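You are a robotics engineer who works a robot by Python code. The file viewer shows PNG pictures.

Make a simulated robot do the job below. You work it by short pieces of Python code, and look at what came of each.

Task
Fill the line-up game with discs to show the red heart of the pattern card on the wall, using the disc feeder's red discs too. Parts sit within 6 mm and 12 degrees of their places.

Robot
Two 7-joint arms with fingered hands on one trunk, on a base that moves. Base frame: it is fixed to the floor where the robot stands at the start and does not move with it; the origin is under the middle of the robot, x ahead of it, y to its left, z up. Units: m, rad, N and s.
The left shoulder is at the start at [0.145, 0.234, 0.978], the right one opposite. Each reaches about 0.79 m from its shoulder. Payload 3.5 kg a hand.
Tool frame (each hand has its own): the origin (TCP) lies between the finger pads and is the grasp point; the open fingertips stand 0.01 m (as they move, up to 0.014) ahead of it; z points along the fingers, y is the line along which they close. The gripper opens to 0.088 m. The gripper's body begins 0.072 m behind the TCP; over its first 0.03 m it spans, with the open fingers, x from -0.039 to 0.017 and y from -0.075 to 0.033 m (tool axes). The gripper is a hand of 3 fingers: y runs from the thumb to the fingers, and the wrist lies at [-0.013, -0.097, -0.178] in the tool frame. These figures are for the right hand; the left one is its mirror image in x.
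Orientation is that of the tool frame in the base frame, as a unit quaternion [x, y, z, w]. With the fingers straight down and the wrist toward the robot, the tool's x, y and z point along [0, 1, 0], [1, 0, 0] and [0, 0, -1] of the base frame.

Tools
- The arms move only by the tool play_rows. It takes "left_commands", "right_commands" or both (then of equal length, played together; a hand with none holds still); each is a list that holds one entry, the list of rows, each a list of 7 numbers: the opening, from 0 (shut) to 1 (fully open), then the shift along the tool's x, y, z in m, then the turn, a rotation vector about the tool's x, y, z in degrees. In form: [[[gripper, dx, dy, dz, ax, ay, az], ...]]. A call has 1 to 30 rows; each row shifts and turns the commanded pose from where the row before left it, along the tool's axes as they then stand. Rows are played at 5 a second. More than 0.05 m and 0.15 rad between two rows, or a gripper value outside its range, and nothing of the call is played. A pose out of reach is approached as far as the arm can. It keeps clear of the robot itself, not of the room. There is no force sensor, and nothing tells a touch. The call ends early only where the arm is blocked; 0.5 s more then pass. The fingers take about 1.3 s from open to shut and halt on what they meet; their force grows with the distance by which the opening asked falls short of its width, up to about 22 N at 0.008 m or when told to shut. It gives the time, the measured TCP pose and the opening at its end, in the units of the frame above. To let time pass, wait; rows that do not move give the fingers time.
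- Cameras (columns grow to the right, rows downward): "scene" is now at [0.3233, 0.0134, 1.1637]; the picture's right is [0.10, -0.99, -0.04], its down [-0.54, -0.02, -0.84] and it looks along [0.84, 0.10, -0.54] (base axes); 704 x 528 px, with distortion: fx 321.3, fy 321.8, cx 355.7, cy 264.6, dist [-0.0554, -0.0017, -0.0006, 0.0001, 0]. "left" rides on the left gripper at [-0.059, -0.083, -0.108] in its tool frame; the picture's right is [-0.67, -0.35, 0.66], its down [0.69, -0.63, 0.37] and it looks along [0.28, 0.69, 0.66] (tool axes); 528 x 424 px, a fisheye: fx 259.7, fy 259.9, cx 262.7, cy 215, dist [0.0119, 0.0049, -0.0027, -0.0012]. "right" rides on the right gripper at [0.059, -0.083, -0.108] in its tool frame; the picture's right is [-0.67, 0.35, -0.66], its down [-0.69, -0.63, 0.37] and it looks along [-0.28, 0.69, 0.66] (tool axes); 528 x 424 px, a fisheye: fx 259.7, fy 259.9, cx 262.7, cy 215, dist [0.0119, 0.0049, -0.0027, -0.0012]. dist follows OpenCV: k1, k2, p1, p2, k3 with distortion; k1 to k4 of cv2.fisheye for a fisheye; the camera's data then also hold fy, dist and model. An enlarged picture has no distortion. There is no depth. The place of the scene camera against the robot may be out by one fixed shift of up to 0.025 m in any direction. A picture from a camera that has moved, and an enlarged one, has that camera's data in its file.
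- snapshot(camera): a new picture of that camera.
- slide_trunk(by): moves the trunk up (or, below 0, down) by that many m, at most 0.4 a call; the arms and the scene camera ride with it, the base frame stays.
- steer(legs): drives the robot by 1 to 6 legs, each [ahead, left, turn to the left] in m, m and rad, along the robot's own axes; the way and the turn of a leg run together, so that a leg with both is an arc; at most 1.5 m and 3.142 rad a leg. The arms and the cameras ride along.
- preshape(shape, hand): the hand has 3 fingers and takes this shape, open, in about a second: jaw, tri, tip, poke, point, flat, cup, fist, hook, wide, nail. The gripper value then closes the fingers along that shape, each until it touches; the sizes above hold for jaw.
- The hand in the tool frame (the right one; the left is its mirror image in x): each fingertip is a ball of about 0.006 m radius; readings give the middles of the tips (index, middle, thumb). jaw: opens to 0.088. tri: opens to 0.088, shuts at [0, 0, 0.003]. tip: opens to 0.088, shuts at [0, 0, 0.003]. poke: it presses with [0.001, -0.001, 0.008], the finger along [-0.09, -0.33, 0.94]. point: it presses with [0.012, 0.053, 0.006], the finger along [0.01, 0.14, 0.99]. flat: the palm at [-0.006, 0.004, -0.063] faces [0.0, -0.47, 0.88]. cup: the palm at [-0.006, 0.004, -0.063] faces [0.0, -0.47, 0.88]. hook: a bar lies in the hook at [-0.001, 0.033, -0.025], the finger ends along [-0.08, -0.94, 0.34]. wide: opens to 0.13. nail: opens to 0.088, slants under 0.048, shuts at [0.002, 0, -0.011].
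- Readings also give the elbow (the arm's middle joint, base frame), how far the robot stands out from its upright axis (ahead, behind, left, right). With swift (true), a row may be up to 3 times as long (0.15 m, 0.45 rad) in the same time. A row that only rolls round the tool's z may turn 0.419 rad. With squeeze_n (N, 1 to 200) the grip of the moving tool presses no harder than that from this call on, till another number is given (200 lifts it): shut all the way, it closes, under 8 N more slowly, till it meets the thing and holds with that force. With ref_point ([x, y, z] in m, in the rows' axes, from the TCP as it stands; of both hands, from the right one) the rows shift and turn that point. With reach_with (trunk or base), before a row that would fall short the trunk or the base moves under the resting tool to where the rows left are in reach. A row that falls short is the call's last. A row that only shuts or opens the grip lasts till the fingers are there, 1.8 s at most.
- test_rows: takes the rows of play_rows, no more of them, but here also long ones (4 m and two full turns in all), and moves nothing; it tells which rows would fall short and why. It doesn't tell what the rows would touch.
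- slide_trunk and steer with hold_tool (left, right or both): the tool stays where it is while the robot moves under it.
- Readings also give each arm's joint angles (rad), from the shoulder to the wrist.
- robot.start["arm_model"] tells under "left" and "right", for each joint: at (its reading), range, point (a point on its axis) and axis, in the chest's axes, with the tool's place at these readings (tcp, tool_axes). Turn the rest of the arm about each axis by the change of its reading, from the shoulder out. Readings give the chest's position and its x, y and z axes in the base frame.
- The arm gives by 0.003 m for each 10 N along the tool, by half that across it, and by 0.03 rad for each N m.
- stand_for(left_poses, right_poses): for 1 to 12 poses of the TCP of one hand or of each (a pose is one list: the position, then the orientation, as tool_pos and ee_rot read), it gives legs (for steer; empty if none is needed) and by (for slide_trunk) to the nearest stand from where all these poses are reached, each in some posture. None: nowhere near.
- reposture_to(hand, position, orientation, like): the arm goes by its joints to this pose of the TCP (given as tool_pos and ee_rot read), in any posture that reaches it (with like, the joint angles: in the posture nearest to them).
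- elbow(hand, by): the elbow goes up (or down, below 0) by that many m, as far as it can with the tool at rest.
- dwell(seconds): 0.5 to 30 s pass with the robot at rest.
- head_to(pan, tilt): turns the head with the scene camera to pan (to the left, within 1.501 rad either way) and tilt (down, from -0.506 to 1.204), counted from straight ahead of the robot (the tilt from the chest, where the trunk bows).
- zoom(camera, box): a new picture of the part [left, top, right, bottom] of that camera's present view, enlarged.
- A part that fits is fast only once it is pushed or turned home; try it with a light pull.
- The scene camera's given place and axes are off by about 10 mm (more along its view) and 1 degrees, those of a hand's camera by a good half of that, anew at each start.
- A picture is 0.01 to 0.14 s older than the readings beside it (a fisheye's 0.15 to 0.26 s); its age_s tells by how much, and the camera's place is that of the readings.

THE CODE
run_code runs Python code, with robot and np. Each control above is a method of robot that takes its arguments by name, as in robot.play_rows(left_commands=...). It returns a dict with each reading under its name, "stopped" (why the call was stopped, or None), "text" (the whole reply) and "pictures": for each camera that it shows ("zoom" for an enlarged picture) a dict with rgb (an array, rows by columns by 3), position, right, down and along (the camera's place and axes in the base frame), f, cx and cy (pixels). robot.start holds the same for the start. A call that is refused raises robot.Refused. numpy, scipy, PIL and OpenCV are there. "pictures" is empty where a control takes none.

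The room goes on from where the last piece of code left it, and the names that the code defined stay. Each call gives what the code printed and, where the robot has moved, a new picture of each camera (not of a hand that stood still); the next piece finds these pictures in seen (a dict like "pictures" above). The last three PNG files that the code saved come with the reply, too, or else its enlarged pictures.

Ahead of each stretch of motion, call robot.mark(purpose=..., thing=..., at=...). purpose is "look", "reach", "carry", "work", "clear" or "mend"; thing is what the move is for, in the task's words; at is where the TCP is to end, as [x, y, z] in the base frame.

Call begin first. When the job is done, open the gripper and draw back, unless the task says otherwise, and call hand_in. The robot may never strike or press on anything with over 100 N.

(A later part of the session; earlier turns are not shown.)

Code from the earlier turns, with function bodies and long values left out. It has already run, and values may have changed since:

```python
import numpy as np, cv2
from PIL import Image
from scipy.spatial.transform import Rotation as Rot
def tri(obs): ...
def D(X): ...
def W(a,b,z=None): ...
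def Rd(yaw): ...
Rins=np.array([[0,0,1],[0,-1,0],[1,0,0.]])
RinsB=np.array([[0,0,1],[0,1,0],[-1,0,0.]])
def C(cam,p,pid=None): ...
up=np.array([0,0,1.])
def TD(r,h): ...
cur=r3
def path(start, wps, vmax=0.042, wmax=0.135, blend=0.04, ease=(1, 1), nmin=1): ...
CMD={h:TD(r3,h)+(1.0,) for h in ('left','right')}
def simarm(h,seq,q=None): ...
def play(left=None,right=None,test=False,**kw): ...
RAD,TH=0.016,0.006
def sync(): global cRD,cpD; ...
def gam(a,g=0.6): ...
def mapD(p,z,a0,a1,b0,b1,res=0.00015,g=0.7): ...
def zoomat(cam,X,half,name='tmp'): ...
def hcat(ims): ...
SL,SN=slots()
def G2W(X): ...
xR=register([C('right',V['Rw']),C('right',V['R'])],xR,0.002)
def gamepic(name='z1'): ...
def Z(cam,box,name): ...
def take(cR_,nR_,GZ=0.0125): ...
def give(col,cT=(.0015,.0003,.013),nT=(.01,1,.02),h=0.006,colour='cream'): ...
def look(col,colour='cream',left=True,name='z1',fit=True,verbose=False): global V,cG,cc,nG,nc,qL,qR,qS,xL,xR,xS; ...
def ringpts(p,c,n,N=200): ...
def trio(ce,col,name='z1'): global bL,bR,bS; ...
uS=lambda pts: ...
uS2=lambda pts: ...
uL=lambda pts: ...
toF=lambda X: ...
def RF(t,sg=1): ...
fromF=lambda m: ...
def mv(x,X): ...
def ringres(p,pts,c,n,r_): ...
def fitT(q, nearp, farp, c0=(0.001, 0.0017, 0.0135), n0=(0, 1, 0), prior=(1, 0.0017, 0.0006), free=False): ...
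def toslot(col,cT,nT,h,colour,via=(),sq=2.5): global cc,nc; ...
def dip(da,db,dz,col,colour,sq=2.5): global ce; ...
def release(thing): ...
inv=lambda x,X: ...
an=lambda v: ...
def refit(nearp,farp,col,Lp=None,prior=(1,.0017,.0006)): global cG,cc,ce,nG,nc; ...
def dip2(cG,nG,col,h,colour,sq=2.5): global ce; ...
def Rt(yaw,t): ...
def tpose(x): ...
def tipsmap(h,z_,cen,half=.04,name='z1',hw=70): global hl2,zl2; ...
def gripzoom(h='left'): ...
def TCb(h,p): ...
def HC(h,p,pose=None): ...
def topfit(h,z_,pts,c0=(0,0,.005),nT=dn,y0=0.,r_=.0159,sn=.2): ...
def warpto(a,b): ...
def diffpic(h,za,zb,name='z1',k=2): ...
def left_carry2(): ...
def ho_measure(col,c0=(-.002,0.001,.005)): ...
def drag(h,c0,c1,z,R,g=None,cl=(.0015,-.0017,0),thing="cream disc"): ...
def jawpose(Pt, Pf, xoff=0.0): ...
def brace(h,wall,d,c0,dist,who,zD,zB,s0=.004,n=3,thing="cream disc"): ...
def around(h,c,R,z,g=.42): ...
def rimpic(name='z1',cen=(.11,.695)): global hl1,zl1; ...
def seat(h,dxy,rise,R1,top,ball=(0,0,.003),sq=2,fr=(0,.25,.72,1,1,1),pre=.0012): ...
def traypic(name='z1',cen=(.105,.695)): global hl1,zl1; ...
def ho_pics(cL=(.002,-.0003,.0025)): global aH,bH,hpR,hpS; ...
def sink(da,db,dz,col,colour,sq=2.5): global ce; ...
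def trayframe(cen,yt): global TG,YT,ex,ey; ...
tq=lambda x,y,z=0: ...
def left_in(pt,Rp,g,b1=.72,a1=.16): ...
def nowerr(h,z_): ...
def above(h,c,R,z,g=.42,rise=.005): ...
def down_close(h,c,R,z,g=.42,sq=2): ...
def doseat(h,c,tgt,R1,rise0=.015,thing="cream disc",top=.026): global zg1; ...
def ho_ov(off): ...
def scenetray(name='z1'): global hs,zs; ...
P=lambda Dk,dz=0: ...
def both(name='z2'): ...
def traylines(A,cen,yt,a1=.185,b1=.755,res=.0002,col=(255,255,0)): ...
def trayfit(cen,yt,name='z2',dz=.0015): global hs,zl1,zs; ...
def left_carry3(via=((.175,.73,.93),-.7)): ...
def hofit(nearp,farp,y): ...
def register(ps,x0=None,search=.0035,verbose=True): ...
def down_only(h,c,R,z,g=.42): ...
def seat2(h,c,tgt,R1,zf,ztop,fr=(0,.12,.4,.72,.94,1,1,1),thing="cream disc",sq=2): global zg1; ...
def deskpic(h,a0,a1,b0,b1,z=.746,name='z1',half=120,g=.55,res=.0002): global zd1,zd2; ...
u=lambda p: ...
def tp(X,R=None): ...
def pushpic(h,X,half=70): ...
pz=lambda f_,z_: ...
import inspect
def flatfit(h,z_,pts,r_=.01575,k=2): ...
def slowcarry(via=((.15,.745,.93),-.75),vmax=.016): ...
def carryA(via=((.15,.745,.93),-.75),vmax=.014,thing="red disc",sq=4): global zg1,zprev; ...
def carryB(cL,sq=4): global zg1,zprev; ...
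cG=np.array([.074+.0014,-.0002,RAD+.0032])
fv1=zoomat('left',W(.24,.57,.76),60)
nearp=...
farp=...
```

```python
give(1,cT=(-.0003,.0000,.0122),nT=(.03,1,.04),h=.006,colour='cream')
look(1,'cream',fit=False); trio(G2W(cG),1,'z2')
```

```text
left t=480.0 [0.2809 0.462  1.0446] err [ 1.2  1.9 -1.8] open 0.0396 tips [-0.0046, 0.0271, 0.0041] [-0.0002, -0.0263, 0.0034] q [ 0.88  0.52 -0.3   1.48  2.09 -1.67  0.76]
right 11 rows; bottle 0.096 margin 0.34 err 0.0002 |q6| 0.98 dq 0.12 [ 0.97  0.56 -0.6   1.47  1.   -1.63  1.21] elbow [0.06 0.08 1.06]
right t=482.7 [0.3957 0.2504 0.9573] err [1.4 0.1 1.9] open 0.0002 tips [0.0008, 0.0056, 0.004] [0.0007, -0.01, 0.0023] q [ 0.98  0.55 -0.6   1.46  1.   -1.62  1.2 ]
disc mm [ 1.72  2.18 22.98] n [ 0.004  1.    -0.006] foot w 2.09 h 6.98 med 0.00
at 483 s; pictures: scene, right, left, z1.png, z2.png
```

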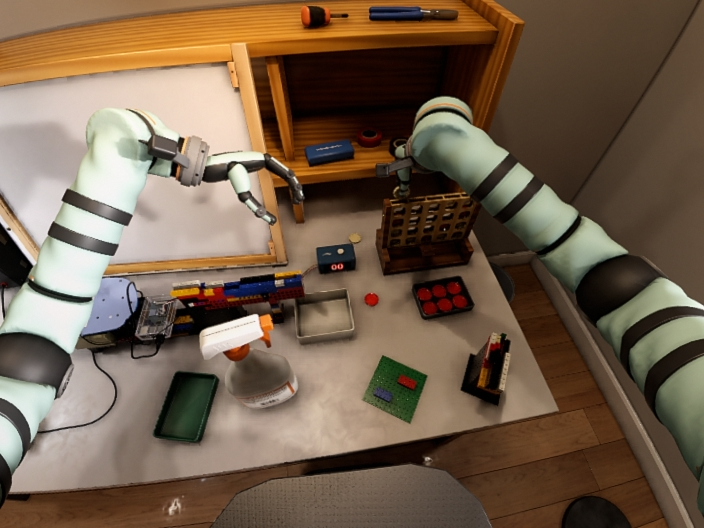

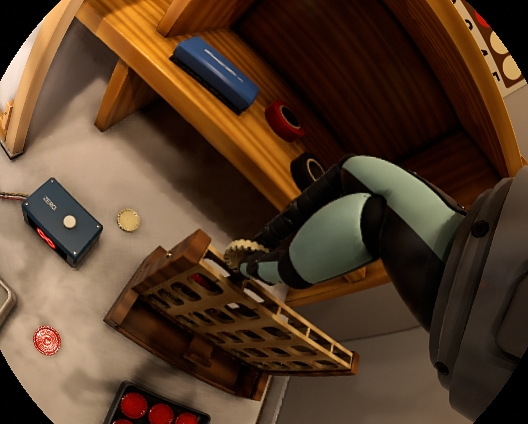

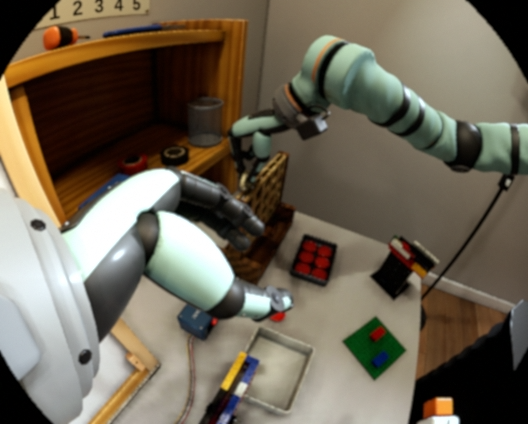

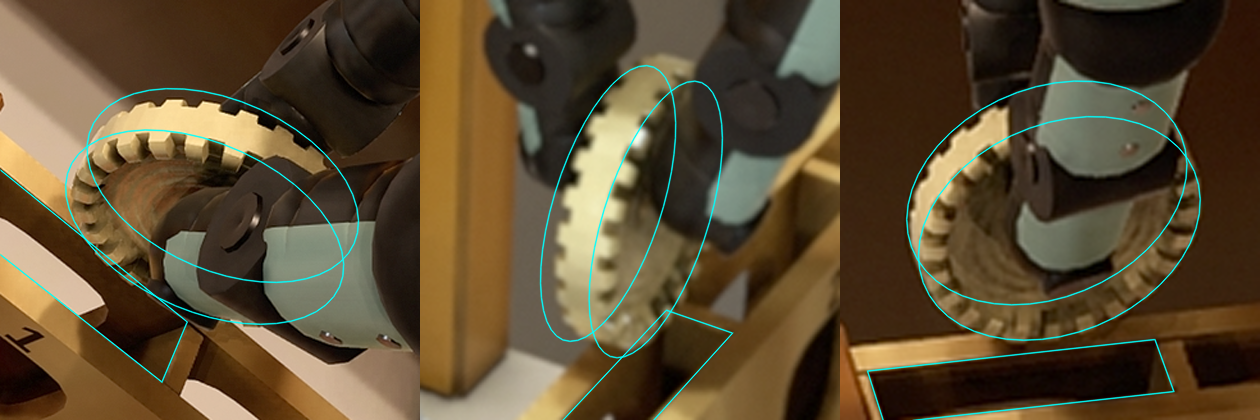

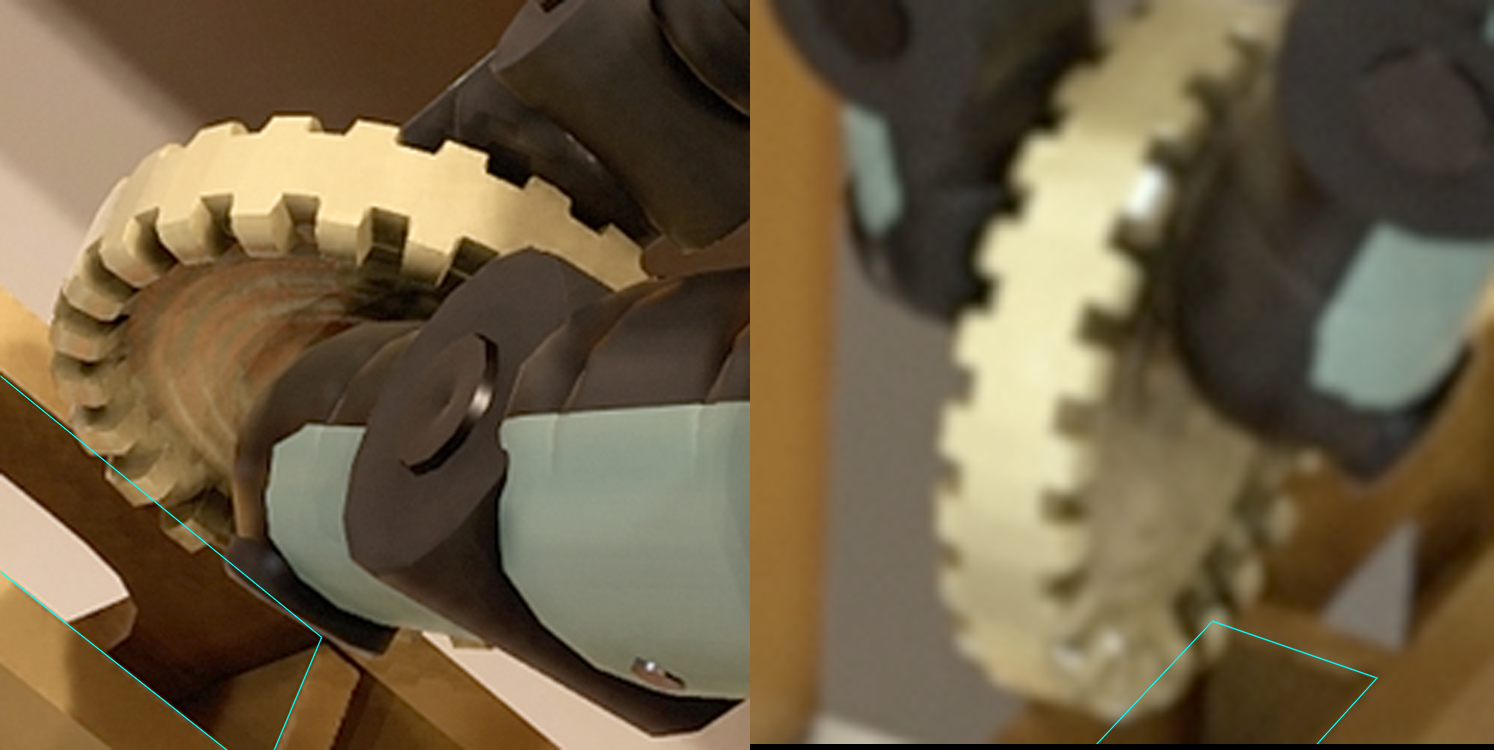

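```python
nearp=[(52,335),(54,380),(75,432),(105,475),(135,505),(163,525),(192,552),(62,285),(100,245),(160,222),(232,215),(270,218),(317,222),(360,228),(406,243),(445,258),(455,645)]
farp=[(120,182),(168,146),(205,128),(235,121),(276,116),(312,115),(360,119),(398,127),(448,140),(486,154),(534,177),(570,198),(612,227),(640,250)]
Lp=[(1055,85),(1012,158),(978,245),(955,325),(940,415),(935,500),(938,580),(953,650),(1000,692),(1120,722),(1175,700),(1222,650),(1260,585),(1295,520)]
refit(nearp,farp,1,Lp=Lp,prior=(1,-.0005,.0008))
```

```text
c [-1.17 -0.35 12.12] n [0.057 0.998 0.037] r 15.88 t 5.94 rms 0.60
R  u 2.57 w 1.80 n [-0.023  1.    -0.002] foot w 1.76 h 7.05
RL u 2.81 w 1.64 n [-0.018  1.    -0.004] foot w 1.58 h 7.17
at 483 s; pictures: z1.png
```

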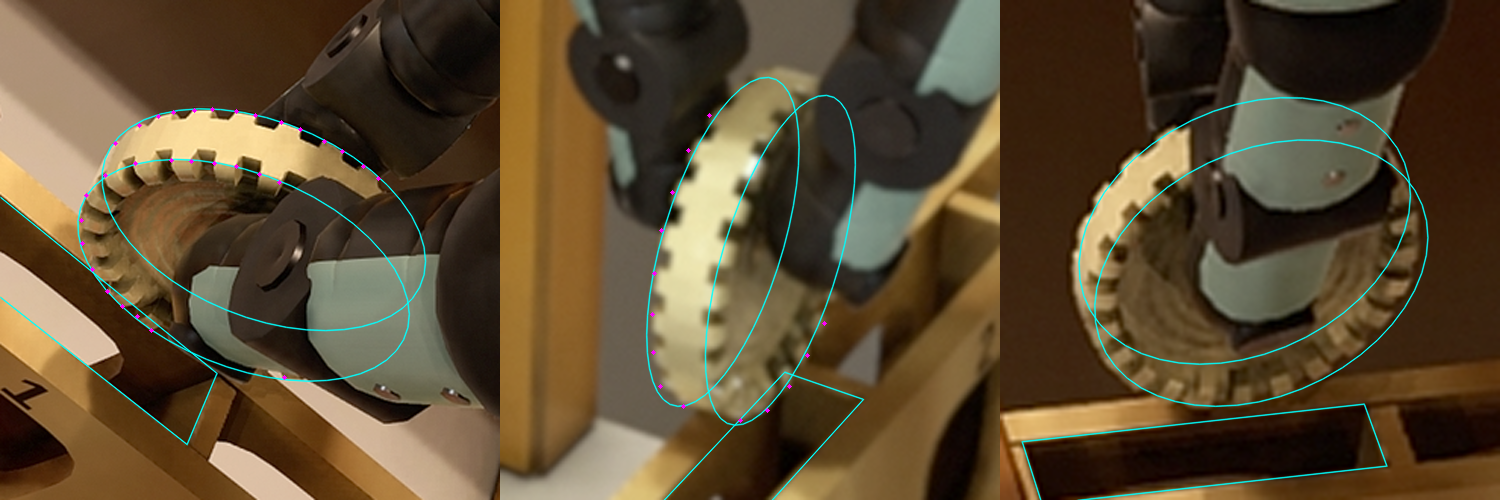

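```python
cG=np.array([-.074+.0025,.0017,RAD+.0071]); nG=np.array([-.02,1,-.003]); nG/=np.linalg.norm(nG)
dip2(cG,nG,1,-.0025,'cream')
```

```text
corr [-1.65  2.53 -9.6 ] [-0.    -0.003 -0.02 ]
right t=483.6 [0.3934 0.2526 0.9473] err [ 0.7 -0.2  1.5] open 0.0002 tips [0.0008, 0.0056, 0.004] [0.0007, -0.01, 0.0023] q [ 0.96  0.55 -0.61  1.47  0.96 -1.62  1.22]
disc mm [-2.98  0.43 13.02] n [-0.011  1.     0.006] foot w 0.52 h -2.98 med 0.00
at 485 s; pictures: scene, right, z1.png, z2.png
```

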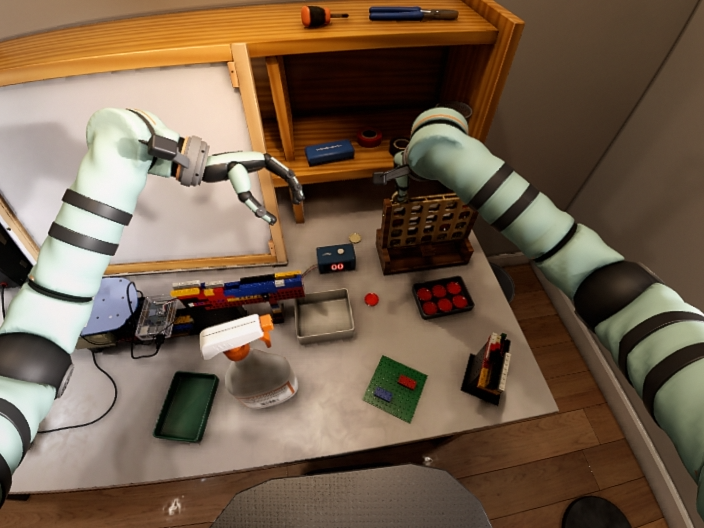

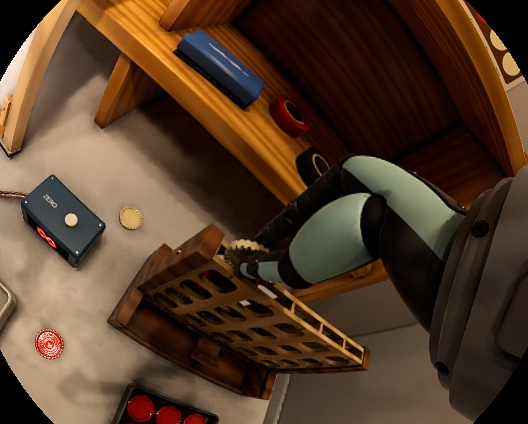

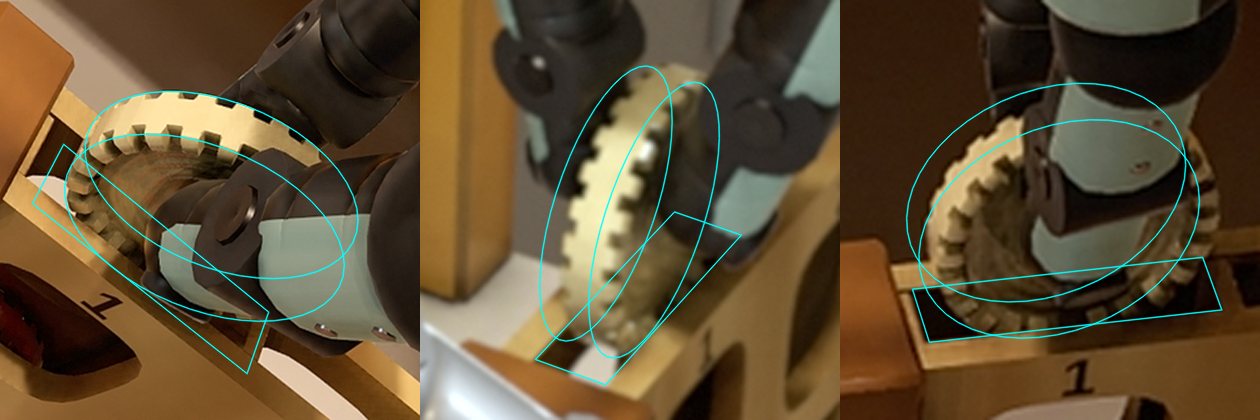

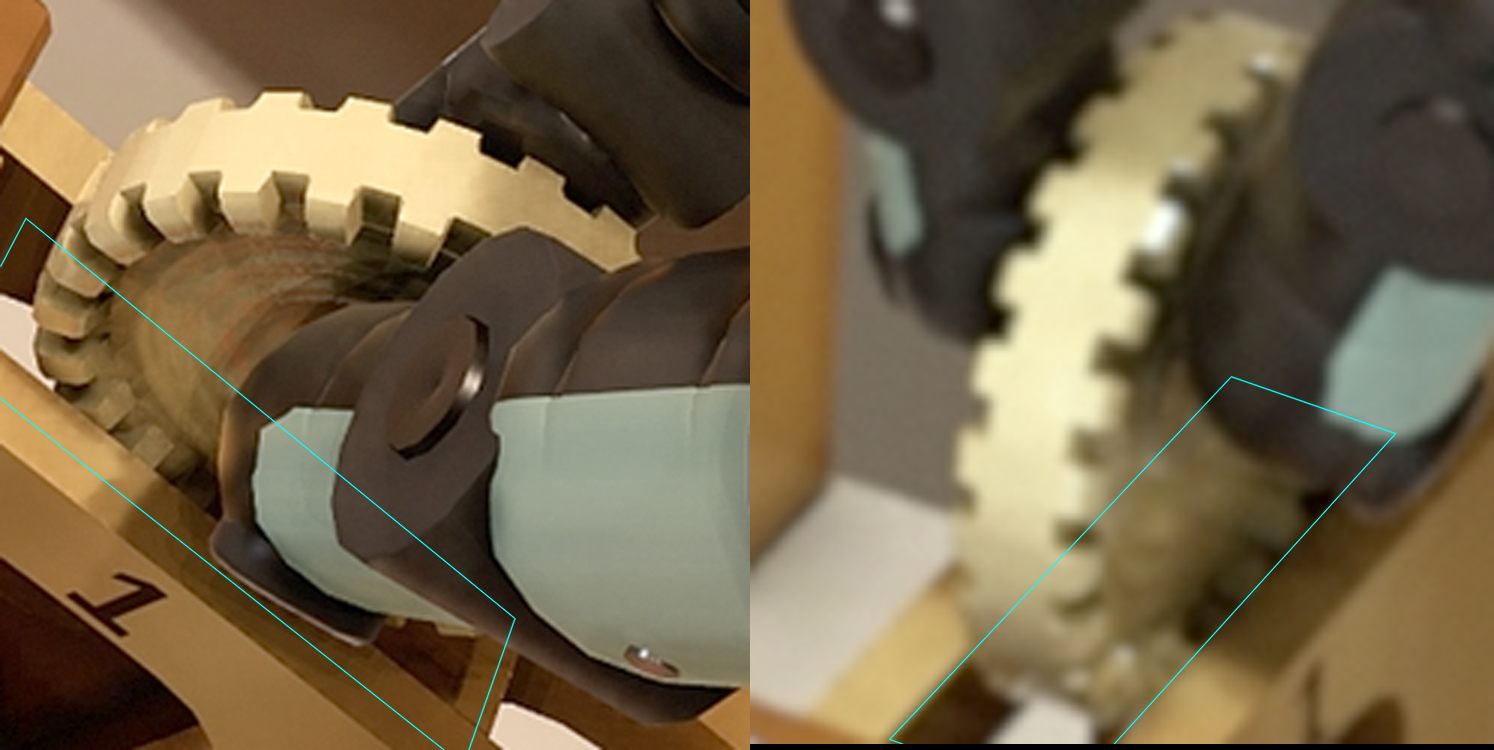

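```python
print(xR); sink(.0004,-.0003,-.0108,1,'cream'); print(xR)
```

```text
[-0.0007  0.0006  0.001  -0.      0.0047  0.0008]
right t=485.8 [0.3946 0.2532 0.9366] err [1.5 0.7 1.6] open 0.0002 tips [0.0008, 0.0056, 0.004] [0.0007, -0.01, 0.0023] q [ 0.95  0.54 -0.62  1.45  0.94 -1.58  1.21]
disc mm [-0.95 -0.37  2.2 ] n [-0.007  1.     0.006] foot w -0.28 h -13.80 med 0.00
[ 0.002   0.0008  0.0006 -0.0001  0.0024 -0.002 ]
at 488 s; pictures: scene, right, z1.png
```

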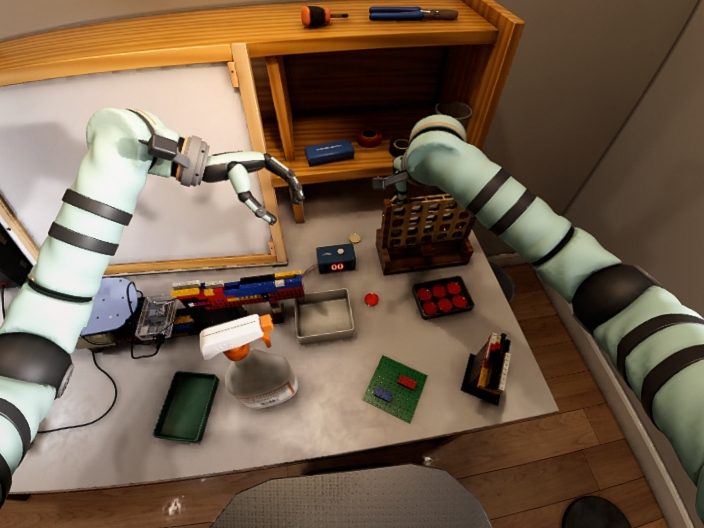

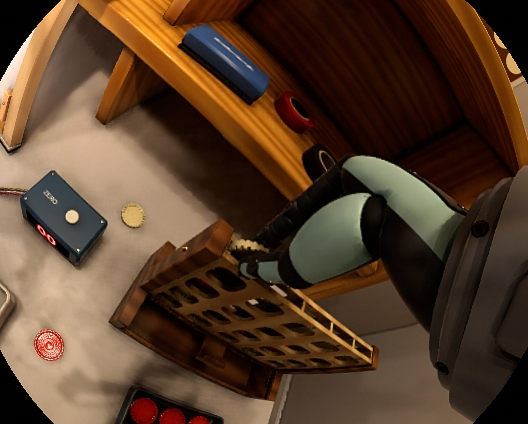

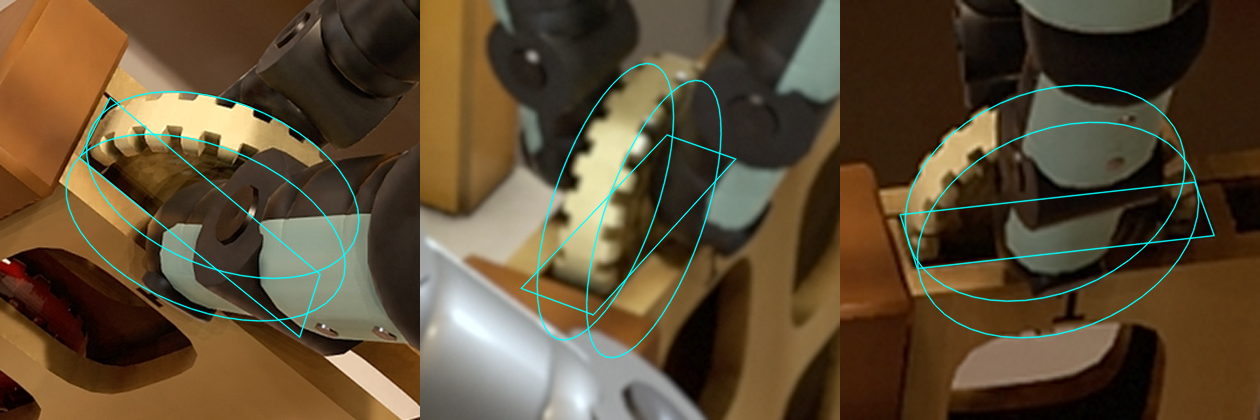

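```python
s1=release("cream disc"); play(right=s1[:2]); gamepic()
pmR=TD(cur,'right')
vr7=zoomat('right',W(.286,.32,.745),70); vr7c=HC('right',vr7,pmR)
vc9=zoomat('right',W(.469,.33,.745),70); vc9c=HC('right',vc9,pmR)
vW=robot.snapshot(camera='right')['pictures']['right']; vWc=HC('right',vW,pmR)
sc=C('scene',Z('scene',[280,190,540,430],'tmp'))
Image.fromarray(mapD(sc,.742,.02,.52,.02,.52,res=.0005,g=.55)).save('z2.png')
```

```text
right t=490.1 [0.3936 0.2524 0.9437] err [ 0.5 -0.1  0.7] open 0.0222 tips [0.0002, 0.0186, 0.0038] [-0.0001, -0.0189, 0.0029] q [ 0.96  0.54 -0.61  1.46  0.96 -1.61  1.22]
at 491 s; pictures: scene, right, z1.png, z2.png
```

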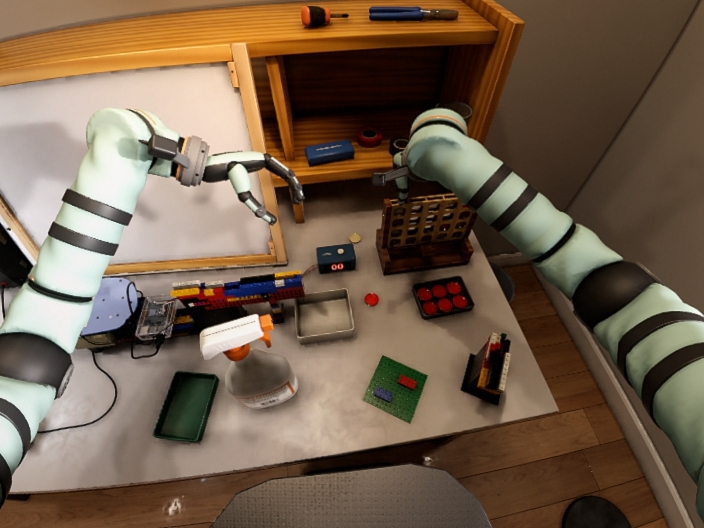

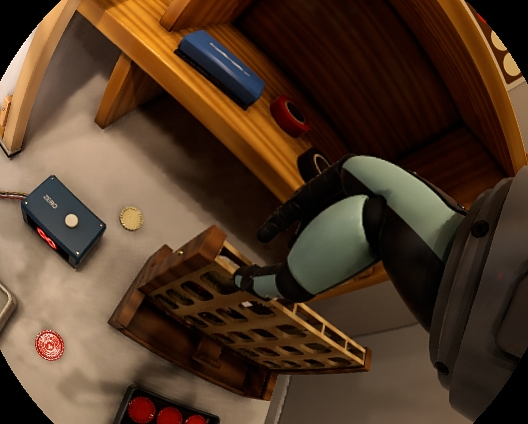

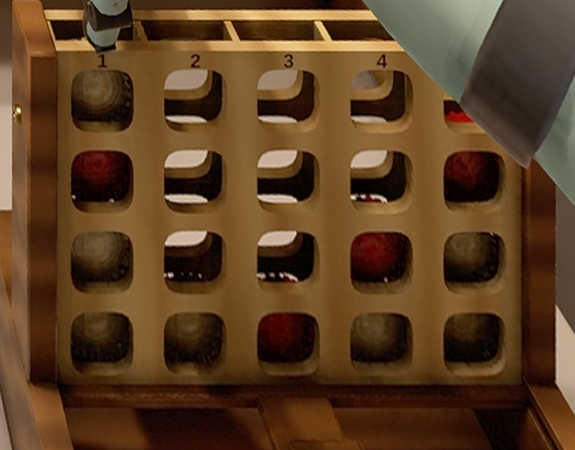

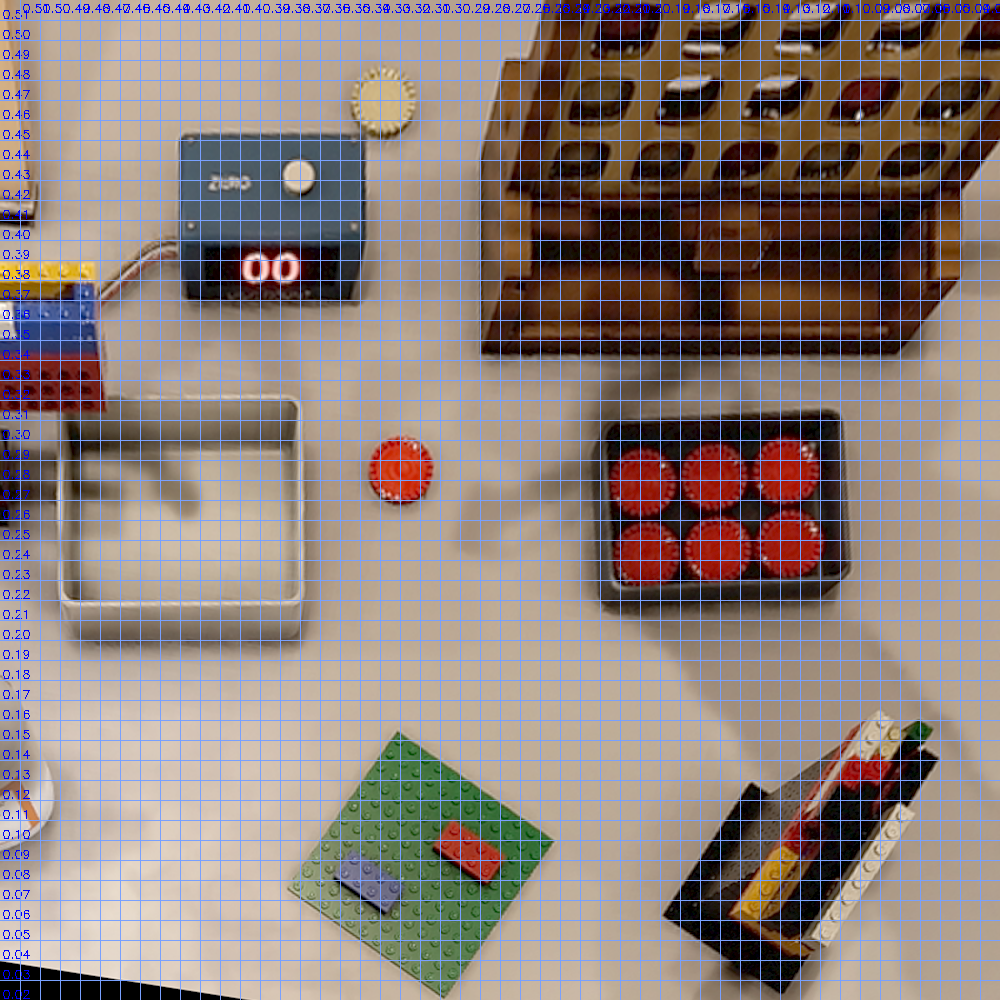

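```python
sync()
def rotz_(t): return Rot.from_rotvec([0,0,t]).as_matrix()
RA=Rins@rotz_(-.2); RB=RinsB@rotz_(.2)
print(np.round(RA,2),np.round(RB,2))
start=(CMD['right'][0]+np.array([-.03,0,.04]),CMD['right'][1],.4)
for name,pick in (('red7',(.286,.32,.75)),('t6',(.246,.127,.753)),('t2',(.279,.165,.753))):
  for yaw in (-1.57,-.8,0,.8,1.57):
    pk=np.array(pick); s1=path(start,[(pk+up*.12-np.array([.02,0,0]),Rd(yaw),.4),(pk,Rd(yaw),.4)],vmax=.02,wmax=.08)
    print('---',name,yaw); q1=simarm('right',s1)
    for nm,Ri in (('A',RA),('B',RB)):
        pi_=SL[2]+np.array([-.004,0,.012])
        s2=path(s1[-1],[(pk+up*.08,Rd(yaw),0),(pi_+np.array([-.05,0,.03]),Ri,0),(pi_,Ri,0)],vmax=.02,wmax=.08)
        print('   ',nm,end=' '); simarm('right',s2,q1)
```

```text
[[ 0.    0.    1.  ]
 [ 0.2  -0.98  0.  ]
 [ 0.98  0.2   0.  ]] [[ 0.    0.    1.  ]
 [ 0.2   0.98  0.  ]
 [-0.98  0.2   0.  ]]
--- red7 -1.57
right 27 rows; bottle 0.056 margin 0.02 err 0.0002 |q6| 1.86 dq 0.25 [ 0.88 -0.15 -0.42  0.72  0.5  -2.23  2.91] elbow [0.03 0.27 1.  ]
    A right 29 rows; bottle 0.068 margin 0.02 err 0.0548 |q6| 0.81 dq 0.23 [ 0.4  -0.13 -0.01  1.33 -1.57 -0.86  2.98] elbow [-0.07  0.23  0.92]
    B right 46 rows; bottle 0.036 margin 0.02 err 0.0002 |q6| 1.60 dq 0.12 [ 1.53  0.77 -2.53  1.38 -0.71 -1.6   2.29] elbow [0.1  0.05 1.19]
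--- red7 -0.8
right 17 rows; bottle 0.063 margin 0.39 err 0.0002 |q6| 1.86 dq 0.25 [ 0.75  0.21 -0.91  1.27  0.65 -1.95  2.35] elbow [0.02 0.17 0.97]
    A right 30 rows; bottle 0.071 margin 0.02 err 0.0548 |q6| 0.81 dq 0.23 [ 0.4  -0.13 -0.01  1.33 -1.57 -0.86  2.98] elbow [-0.07  0.23  0.92]
    B right 40 rows; bottle 0.059 margin 0.31 err 0.0002 |q6| 1.38 dq 0.10 [ 1.4   0.9  -2.24  1.38 -0.98 -1.38  2.15] elbow [0.07 0.02 1.17]
--- red7 0
right 16 rows; bottle 0.088 margin 0.66 err 0.0001 |q6| 1.33 dq 0.23 [ 0.66  0.43 -0.92  1.5   0.54 -1.33  1.41] elbow [-0.    0.1   0.97]
    A right 34 rows; bottle 0.105 margin 0.02 err 0.0548 |q6| 0.81 dq 0.20 [ 0.4  -0.13 -0.01  1.33 -1.57 -0.86  2.98] elbow [-0.07  0.23  0.92]
    B right 34 rows; bottle 0.105 margin 0.56 err 0.0002 |q6| 0.65 dq 0.16 [ 0.85  1.   -1.29  1.39 -1.78 -0.77  2.03] elbow [-0.   -0.03  1.08]
--- red7 0.8
right 19 rows; bottle 0.146 margin 0.73 err 0.0001 |q6| 1.00 dq 0.22 [ 0.64  0.48 -0.75  1.38  1.1  -1.    0.08] elbow [-0.01  0.08  0.97]
    A right 40 rows; bottle 0.165 margin 0.02 err 0.0465 |q6| 0.02 dq 0.37 [ 0.41 -0.27  0.18  1.33  0.92  0.7  -0.21] elbow [-0.07  0.27  0.92]
    B right 30 rows; bottle 0.166 margin 0.61 err 0.0001 |q6| 0.01 dq 0.10 [ 0.49  0.75 -0.57  1.38 -0.05  0.47 -0.74] elbow [-0.06  0.    0.99]
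--- red7 1.57
right 28 rows; bottle 0.184 margin 0.75 err 0.0001 |q6| 1.41 dq 0.21 [ 0.8   0.35 -0.63  0.96  1.73 -1.42 -0.91] elbow [0.04 0.13 0.99]
    A right 46 rows; bottle 0.170 margin 0.02 err 0.2082 |q6| 0.21 dq 0.28 [ 0.7  -0.38  0.98  1.5   2.84 -0.39 -2.15] elbow [-0.02  0.29  0.96]
    B right 29 rows; bottle 0.214 margin 0.25 err 0.0001 |q6| 0.59 dq 0.19 [ 0.38  0.3   0.07  1.37  2.13 -0.81 -2.75] elbow [-0.07  0.1   0.93]
--- t6 -1.57
right 27 rows; bottle 0.193 margin 0.02 err 0.0002 |q6| 1.85 dq 0.25 [ 0.49  0.23 -0.32  1.36  0.59 -2.34  2.66] elbow [-0.04  0.14  0.93]
    A right 29 rows; bottle 0.163 margin 0.02 err 0.0548 |q6| 0.81 dq 0.25 [ 0.4  -0.13 -0.01  1.33 -1.57 -0.86  2.98] elbow [-0.07  0.23  0.92]
    B right 46 rows; bottle 0.142 margin 0.12 err 0.0001 |q6| 1.52 dq 0.10 [ 1.49  0.83 -2.42  1.38 -0.81 -1.52  2.24] elbow [0.09 0.04 1.18]
--- t6 -0.8
right 19 rows; bottle 0.193 margin 0.52 err 0.0001 |q6| 1.76 dq 0.24 [ 0.44  0.65 -0.69  1.66  0.63 -1.76  2.06] elbow [-0.07  0.03  0.97]
    A right 30 rows; bottle 0.174 margin 0.02 err 0.0548 |q6| 0.81 dq 0.24 [ 0.4  -0.13 -0.01  1.33 -1.57 -0.86  2.98] elbow [-0.07  0.23  0.92]
    B right 40 rows; bottle 0.205 margin 0.53 err 0.0002 |q6| 1.02 dq 0.10 [ 1.11  1.01 -1.73  1.39 -1.4  -1.03  2.02] elbow [ 0.03 -0.02  1.13]
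--- t6 0
right 19 rows; bottle 0.198 margin 0.49 err 0.0001 |q6| 1.09 dq 0.22 [ 0.31  0.77 -0.54  1.7   0.69 -1.09  0.94] elbow [-0.11 -0.01  0.98]
    A right 34 rows; bottle 0.170 margin 0.02 err 0.0548 |q6| 0.24 dq 0.42 [ 0.4  -0.13 -0.01  1.33 -1.57 -0.86  2.98] elbow [-0.07  0.23  0.92]
    B right 34 rows; bottle 0.259 margin 0.50 err 0.0002 |q6| 0.04 dq 0.12 [ 0.39  0.49 -0.17  1.37 -1.01  0.61 -0.15] elbow [-0.07  0.06  0.94]
--- t6 0.8
right 19 rows; bottle 0.200 margin 0.65 err 0.0001 |q6| 1.07 dq 0.22 [ 0.37  0.76 -0.42  1.46  1.5  -1.07 -0.4 ] elbow [-0.09 -0.01  0.98]
    A right 40 rows; bottle 0.166 margin 0.02 err 0.0233 |q6| 0.03 dq 0.24 [ 0.41 -0.27  0.18  1.33  0.92  0.7  -0.21] elbow [-0.07  0.27  0.92]
    B right 30 rows; bottle 0.310 margin 0.62 err 0.0002 |q6| 0.01 dq 0.15 [ 0.68  0.93 -0.99  1.39  0.69  0.61 -1.31] elbow [-0.03 -0.02  1.05]
--- t6 1.57
right 28 rows; bottle 0.200 margin 0.74 err 0.0002 |q6| 1.40 dq 0.22 [ 0.6   0.66 -0.42  1.05  1.96 -1.66 -1.1 ] elbow [-0.02  0.03  1.  ]
    A right 46 rows; bottle 0.170 margin 0.02 err 0.2082 |q6| 0.18 dq 0.33 [ 0.7  -0.38  0.98  1.5   2.84 -0.39 -2.15] elbow [-0.02  0.29  0.96]
    B right 29 rows; bottle 0.314 margin 0.34 err 0.0002 |q6| 0.89 dq 0.13 [ 0.4   0.18  0.23  1.37  1.98 -0.96 -2.66] elbow [-0.07  0.14  0.92]
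--- t2 -1.57
right 27 rows; bottle 0.181 margin 0.02 err 0.0002 |q6| 1.85 dq 0.25 [ 0.64  0.19 -0.39  1.16  0.62 -2.3   2.73] elbow [-0.    0.16  0.95]
    A right 29 rows; bottle 0.153 margin 0.02 err 0.0548 |q6| 0.81 dq 0.24 [ 0.4  -0.13 -0.01  1.33 -1.57 -0.86  2.98] elbow [-0.07  0.23  0.92]
    B right 46 rows; bottle 0.123 margin 0.04 err 0.0002 |q6| 1.58 dq 0.10 [ 1.52  0.79 -2.5   1.38 -0.73 -1.58  2.28] elbow [0.09 0.05 1.19]
--- t2 -0.8
right 17 rows; bottle 0.188 margin 0.60 err 0.0001 |q6| 1.78 dq 0.25 [ 0.57  0.55 -0.74  1.51  0.63 -1.78  2.09] elbow [-0.03  0.06  0.97]
    A right 30 rows; bottle 0.172 margin 0.02 err 0.0548 |q6| 0.81 dq 0.24 [ 0.4  -0.13 -0.01  1.33 -1.57 -0.86  2.98] elbow [-0.07  0.23  0.92]
    B right 40 rows; bottle 0.179 margin 0.59 err 0.0002 |q6| 1.09 dq 0.10 [ 1.17  1.   -1.82  1.39 -1.33 -1.09  2.04] elbow [ 0.04 -0.01  1.13]
--- t2 0
right 17 rows; bottle 0.195 margin 0.58 err 0.0001 |q6| 1.13 dq 0.22 [ 0.44  0.69 -0.63  1.6   0.67 -1.13  1.01] elbow [-0.07  0.02  0.97]
    A right 34 rows; bottle 0.171 margin 0.02 err 0.0548 |q6| 0.40 dq 0.23 [ 0.4  -0.13 -0.01  1.33 -1.57 -0.86  2.98] elbow [-0.07  0.23  0.92]
    B right 34 rows; bottle 0.231 margin 0.55 err 0.0002 |q6| 0.08 dq 0.17 [ 0.38  0.43 -0.11  1.37 -1.14  0.66 -0.1 ] elbow [-0.07  0.07  0.94]
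--- t2 0.8
right 19 rows; bottle 0.199 margin 0.72 err 0.0001 |q6| 1.06 dq 0.22 [ 0.48  0.68 -0.49  1.36  1.43 -1.06 -0.34] elbow [-0.05  0.02  0.98]
    A right 40 rows; bottle 0.166 margin 0.02 err 0.0267 |q6| 0.02 dq 0.26 [ 0.41 -0.27  0.19  1.33  0.92  0.7  -0.21] elbow [-0.07  0.27  0.92]
    B right 30 rows; bottle 0.303 margin 0.65 err 0.0002 |q6| 0.03 dq 0.12 [ 0.64  0.9  -0.9   1.38  0.57  0.56 -1.22] elbow [-0.03 -0.02  1.04]
--- t2 1.57
right 28 rows; bottle 0.200 margin 0.79 err 0.0001 |q6| 1.41 dq 0.21 [ 0.73  0.56 -0.46  0.9   1.92 -1.62 -1.11] elbow [0.01 0.06 1.  ]
    A right 46 rows; bottle 0.170 margin 0.02 err 0.2082 |q6| 0.19 dq 0.32 [ 0.7  -0.38  0.98  1.5   2.84 -0.39 -2.15] elbow [-0.02  0.29  0.96]
    B right 29 rows; bottle 0.312 margin 0.32 err 0.0002 |q6| 0.85 dq 0.14 [ 0.39  0.2   0.2   1.37  2.01 -0.93 -2.68] elbow [-0.07  0.13  0.92]
at 491 s; pictures: none, as the robot has not moved
```

```python
import linecache
f0=drag.__code__.co_filename; print(f0, brace.__code__.co_filename, flatfit.__code__.co_filename)
ks=[k for k in linecache.cache if k.startswith(f0[:6])]; print(len(ks),ks[:3],ks[-3:])
```

```text
code163 code165 code315
11 ['code16', 'code160', 'code161'] ['code167', 'code168', 'code169']
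at 491 s; pictures: none, as the robot has not moved
```

```python
import re
ks=sorted([k for k in linecache.cache if re.fullmatch(r'code\d+',k)],key=lambda k:int(k[4:])); print(len(ks))
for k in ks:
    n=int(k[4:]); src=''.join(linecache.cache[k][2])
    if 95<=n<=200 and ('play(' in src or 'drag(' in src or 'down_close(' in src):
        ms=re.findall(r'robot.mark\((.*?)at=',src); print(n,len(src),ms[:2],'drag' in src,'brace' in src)
```

```text
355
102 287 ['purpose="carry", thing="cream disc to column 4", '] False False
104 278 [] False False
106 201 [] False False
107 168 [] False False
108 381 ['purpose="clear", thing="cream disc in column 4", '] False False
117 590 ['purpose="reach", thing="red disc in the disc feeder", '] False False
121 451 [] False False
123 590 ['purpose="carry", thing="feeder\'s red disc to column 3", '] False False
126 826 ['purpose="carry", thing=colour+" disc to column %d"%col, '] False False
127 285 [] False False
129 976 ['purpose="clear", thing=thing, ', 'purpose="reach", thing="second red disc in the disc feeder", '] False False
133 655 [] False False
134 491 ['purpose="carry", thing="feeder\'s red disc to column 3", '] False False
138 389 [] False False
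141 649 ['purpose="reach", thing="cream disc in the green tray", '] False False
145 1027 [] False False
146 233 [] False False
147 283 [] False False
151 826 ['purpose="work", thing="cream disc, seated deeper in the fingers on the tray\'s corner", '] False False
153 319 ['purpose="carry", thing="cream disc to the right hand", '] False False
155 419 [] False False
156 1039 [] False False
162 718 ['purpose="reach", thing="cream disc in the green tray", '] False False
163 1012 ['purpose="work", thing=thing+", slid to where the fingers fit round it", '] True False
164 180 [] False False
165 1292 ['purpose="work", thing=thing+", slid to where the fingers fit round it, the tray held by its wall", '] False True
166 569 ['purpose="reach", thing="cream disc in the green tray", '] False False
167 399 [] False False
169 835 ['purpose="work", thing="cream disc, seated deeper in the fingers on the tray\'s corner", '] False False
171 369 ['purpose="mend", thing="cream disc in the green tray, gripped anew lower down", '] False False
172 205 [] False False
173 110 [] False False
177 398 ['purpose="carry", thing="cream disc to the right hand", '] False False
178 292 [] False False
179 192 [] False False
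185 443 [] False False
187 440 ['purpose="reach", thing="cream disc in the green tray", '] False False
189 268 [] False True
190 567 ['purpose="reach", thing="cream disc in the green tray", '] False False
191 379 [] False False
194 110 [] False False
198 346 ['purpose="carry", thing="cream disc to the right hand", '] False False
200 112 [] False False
at 491 s; pictures: none, as the robot has not moved
```

```python
zb=zoomat('scene',W(.26,.16,.75),44); hb=C('scene',zb)
Image.fromarray(hcat([mapD(hb,.7495,.20,.32,.09,.24,res=.0002,g=.45),mapD(hb,.7595,.20,.32,.09,.24,res=.0002,g=.45)])).save('z1.png')
Image.fromarray(gam(zb['rgb'],.5)).save('z2.png')
```

```text
at 491 s; pictures: z1.png, z2.png
```

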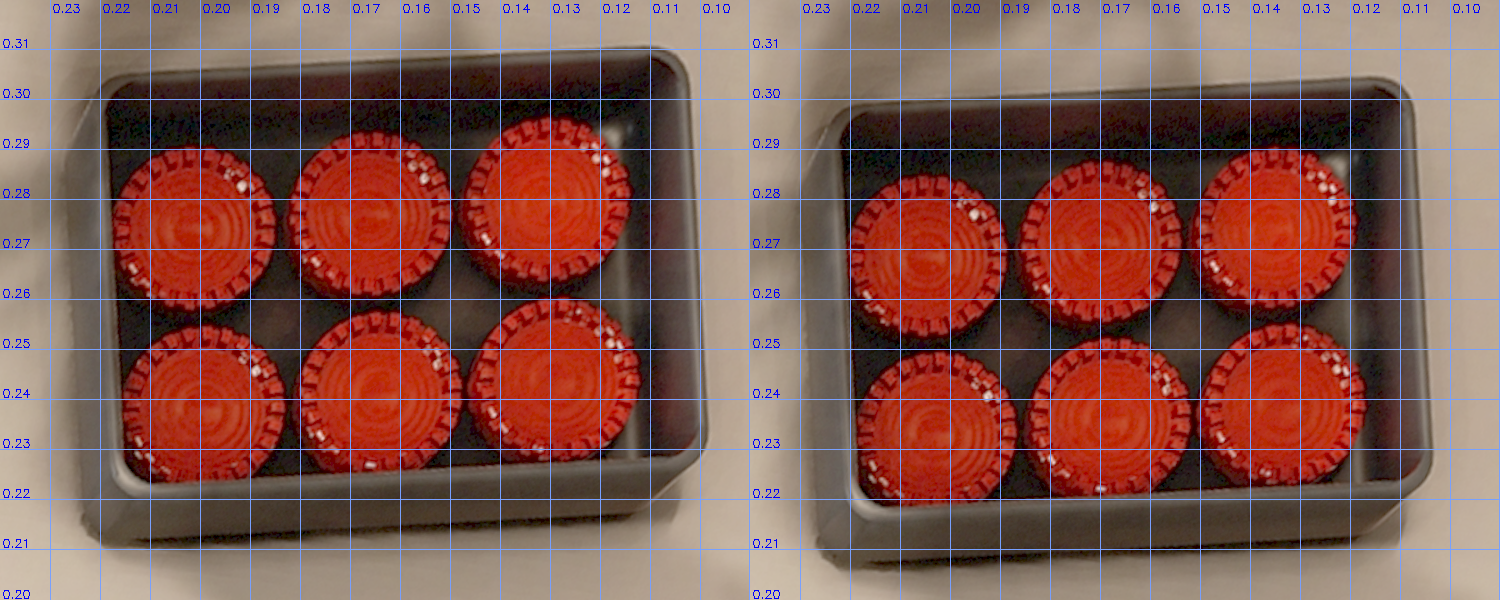

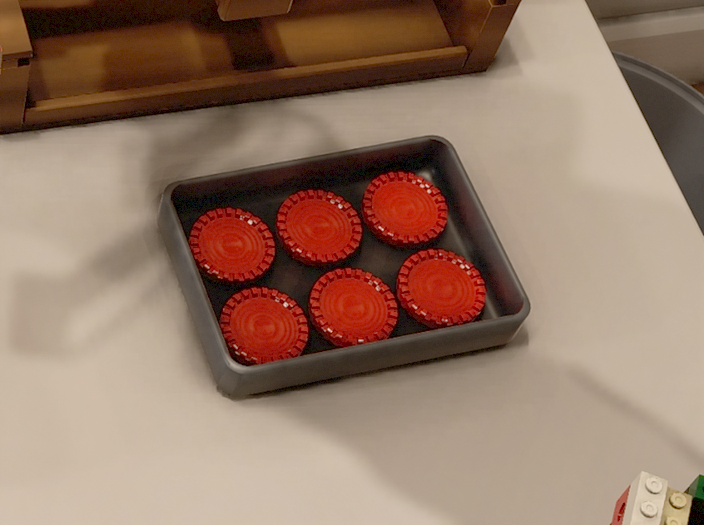

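```python
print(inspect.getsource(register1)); 
for n in ['gamemodel','gmodel','GM','GE']:
    if n in globals(): print(n,type(globals()[n]))
zLm=zoomat('left',W(.09,.13,.79),44); hLm=HC('left',zLm,TD(cur,'left')); zSm=zoomat('scene',W(.09,.13,.79),44); hSm=C('scene',zSm)
Image.fromarray(hcat([gam(zLm['rgb'],.55),gam(zSm['rgb'],.55)])).save('z1.png'); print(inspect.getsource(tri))
```

```text
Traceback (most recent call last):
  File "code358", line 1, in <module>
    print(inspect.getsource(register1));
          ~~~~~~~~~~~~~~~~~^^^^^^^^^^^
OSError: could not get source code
at 491 s; pictures: none, as the robot has not moved
```

```python
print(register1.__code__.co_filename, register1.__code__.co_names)
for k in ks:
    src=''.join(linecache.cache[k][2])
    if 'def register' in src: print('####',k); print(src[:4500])
zLm=zoomat('left',W(.09,.13,.79),44); hLm=HC('left',zLm,TD(cur,'left')); zSm=zoomat('scene',W(.09,.13,.79),44); hSm=C('scene',zSm)
Image.fromarray(hcat([gam(zLm['rgb'],.55),gam(zSm['rgb'],.55)])).save('z1.png'); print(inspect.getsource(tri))
```

```text
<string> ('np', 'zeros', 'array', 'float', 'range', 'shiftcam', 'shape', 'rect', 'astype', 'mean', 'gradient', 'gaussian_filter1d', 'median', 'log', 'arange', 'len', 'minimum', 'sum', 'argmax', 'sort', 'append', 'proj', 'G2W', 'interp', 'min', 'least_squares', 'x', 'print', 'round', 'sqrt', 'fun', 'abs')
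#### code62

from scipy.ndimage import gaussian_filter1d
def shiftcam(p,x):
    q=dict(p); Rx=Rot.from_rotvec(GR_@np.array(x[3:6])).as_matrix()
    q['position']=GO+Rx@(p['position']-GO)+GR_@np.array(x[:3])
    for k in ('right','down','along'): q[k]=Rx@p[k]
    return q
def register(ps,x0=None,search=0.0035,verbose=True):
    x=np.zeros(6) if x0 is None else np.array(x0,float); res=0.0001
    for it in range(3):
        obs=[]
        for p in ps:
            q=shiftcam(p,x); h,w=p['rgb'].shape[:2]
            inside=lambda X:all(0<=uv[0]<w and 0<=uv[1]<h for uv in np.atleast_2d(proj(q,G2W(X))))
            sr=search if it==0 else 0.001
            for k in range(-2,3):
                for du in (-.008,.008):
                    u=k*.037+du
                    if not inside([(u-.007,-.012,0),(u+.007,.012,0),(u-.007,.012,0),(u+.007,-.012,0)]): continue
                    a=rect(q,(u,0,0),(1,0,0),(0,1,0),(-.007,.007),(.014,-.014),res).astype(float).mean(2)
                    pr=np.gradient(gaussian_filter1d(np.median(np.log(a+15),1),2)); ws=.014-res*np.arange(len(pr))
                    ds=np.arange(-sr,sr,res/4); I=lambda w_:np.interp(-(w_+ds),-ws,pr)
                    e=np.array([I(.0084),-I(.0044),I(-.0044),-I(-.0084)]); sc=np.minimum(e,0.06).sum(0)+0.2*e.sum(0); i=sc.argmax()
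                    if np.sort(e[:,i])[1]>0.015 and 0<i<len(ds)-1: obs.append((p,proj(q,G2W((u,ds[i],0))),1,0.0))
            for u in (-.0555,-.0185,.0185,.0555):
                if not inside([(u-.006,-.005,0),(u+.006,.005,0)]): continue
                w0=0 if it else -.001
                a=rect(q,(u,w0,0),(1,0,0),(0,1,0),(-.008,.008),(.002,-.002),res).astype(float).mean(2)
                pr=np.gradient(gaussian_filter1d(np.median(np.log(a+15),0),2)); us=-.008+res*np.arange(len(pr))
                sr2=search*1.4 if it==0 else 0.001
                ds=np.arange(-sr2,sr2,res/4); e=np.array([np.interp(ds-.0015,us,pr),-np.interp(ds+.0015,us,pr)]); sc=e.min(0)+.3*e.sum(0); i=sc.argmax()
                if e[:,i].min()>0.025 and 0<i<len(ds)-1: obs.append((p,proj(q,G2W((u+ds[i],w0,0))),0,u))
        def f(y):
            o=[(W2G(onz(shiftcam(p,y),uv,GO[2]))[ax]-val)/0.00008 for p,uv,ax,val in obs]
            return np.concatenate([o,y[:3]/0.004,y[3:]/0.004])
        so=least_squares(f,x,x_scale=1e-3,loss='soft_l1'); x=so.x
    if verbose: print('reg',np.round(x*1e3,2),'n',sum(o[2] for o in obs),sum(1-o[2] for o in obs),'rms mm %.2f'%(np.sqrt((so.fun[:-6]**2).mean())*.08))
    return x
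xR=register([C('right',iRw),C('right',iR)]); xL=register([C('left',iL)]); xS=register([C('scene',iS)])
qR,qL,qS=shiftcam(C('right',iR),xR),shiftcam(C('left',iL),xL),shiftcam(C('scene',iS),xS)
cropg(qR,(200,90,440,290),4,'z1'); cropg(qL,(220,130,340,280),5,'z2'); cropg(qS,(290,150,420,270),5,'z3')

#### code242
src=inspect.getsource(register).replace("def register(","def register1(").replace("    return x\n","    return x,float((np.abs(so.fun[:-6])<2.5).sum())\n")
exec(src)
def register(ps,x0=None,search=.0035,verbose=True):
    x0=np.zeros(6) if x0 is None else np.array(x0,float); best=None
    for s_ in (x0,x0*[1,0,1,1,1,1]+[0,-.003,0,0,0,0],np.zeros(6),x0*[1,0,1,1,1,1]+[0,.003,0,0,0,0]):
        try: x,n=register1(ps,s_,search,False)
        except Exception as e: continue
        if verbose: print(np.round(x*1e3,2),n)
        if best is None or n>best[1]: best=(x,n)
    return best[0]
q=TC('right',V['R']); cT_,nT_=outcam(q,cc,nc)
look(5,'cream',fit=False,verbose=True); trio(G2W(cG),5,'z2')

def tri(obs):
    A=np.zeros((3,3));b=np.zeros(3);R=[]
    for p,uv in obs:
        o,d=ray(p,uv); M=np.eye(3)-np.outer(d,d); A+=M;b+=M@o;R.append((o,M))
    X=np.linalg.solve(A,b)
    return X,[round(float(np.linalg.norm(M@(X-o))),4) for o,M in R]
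at 491 s; pictures: z1.png
```

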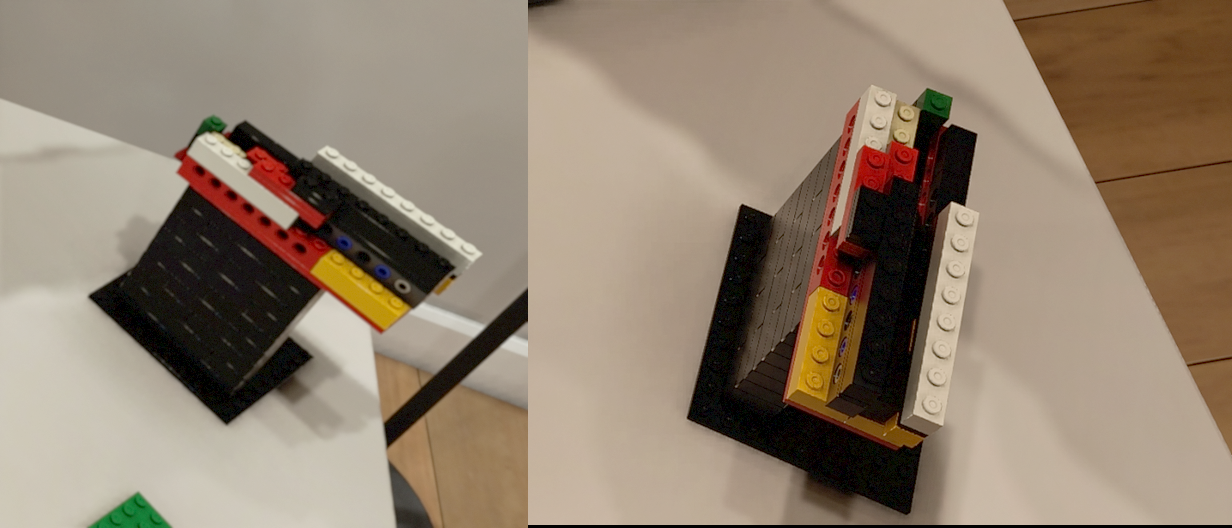

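```python
for nm,a_,b_ in (('green top',(212,120),(936,100)),('white long far',(328,152),(964,216)),('white long near',(468,252),(933,405)),('white short far',(208,140),(882,99)),('yellow near',(395,303),(815,381)),('base far left',(89,297),(742,205)),('base near left',(227,422),(688,418)),('red',(262,157),(876,160))):
    X_,e=tri([(hLm,a_),(hSm,(b_[0]-528,b_[1]))]); print(nm,np.round(D(X_),3),e)
```

```text
green top [0.117 0.12  0.846] [0.002, 0.002]
white long far [0.077 0.135 0.862] [0.002, 0.002]
white long near [0.029 0.167 0.861] [0.0027, 0.0027]
white short far [0.119 0.137 0.848] [0.002, 0.002]
yellow near [0.045 0.186 0.839] [0.002, 0.002]
base far left [0.128 0.145 0.736] [0.0029, 0.0029]
base near left [0.062 0.188 0.737] [0.0016, 0.0016]
red [0.1   0.149 0.856] [0.0, 0.0]
at 491 s; pictures: none, as the robot has not moved
```

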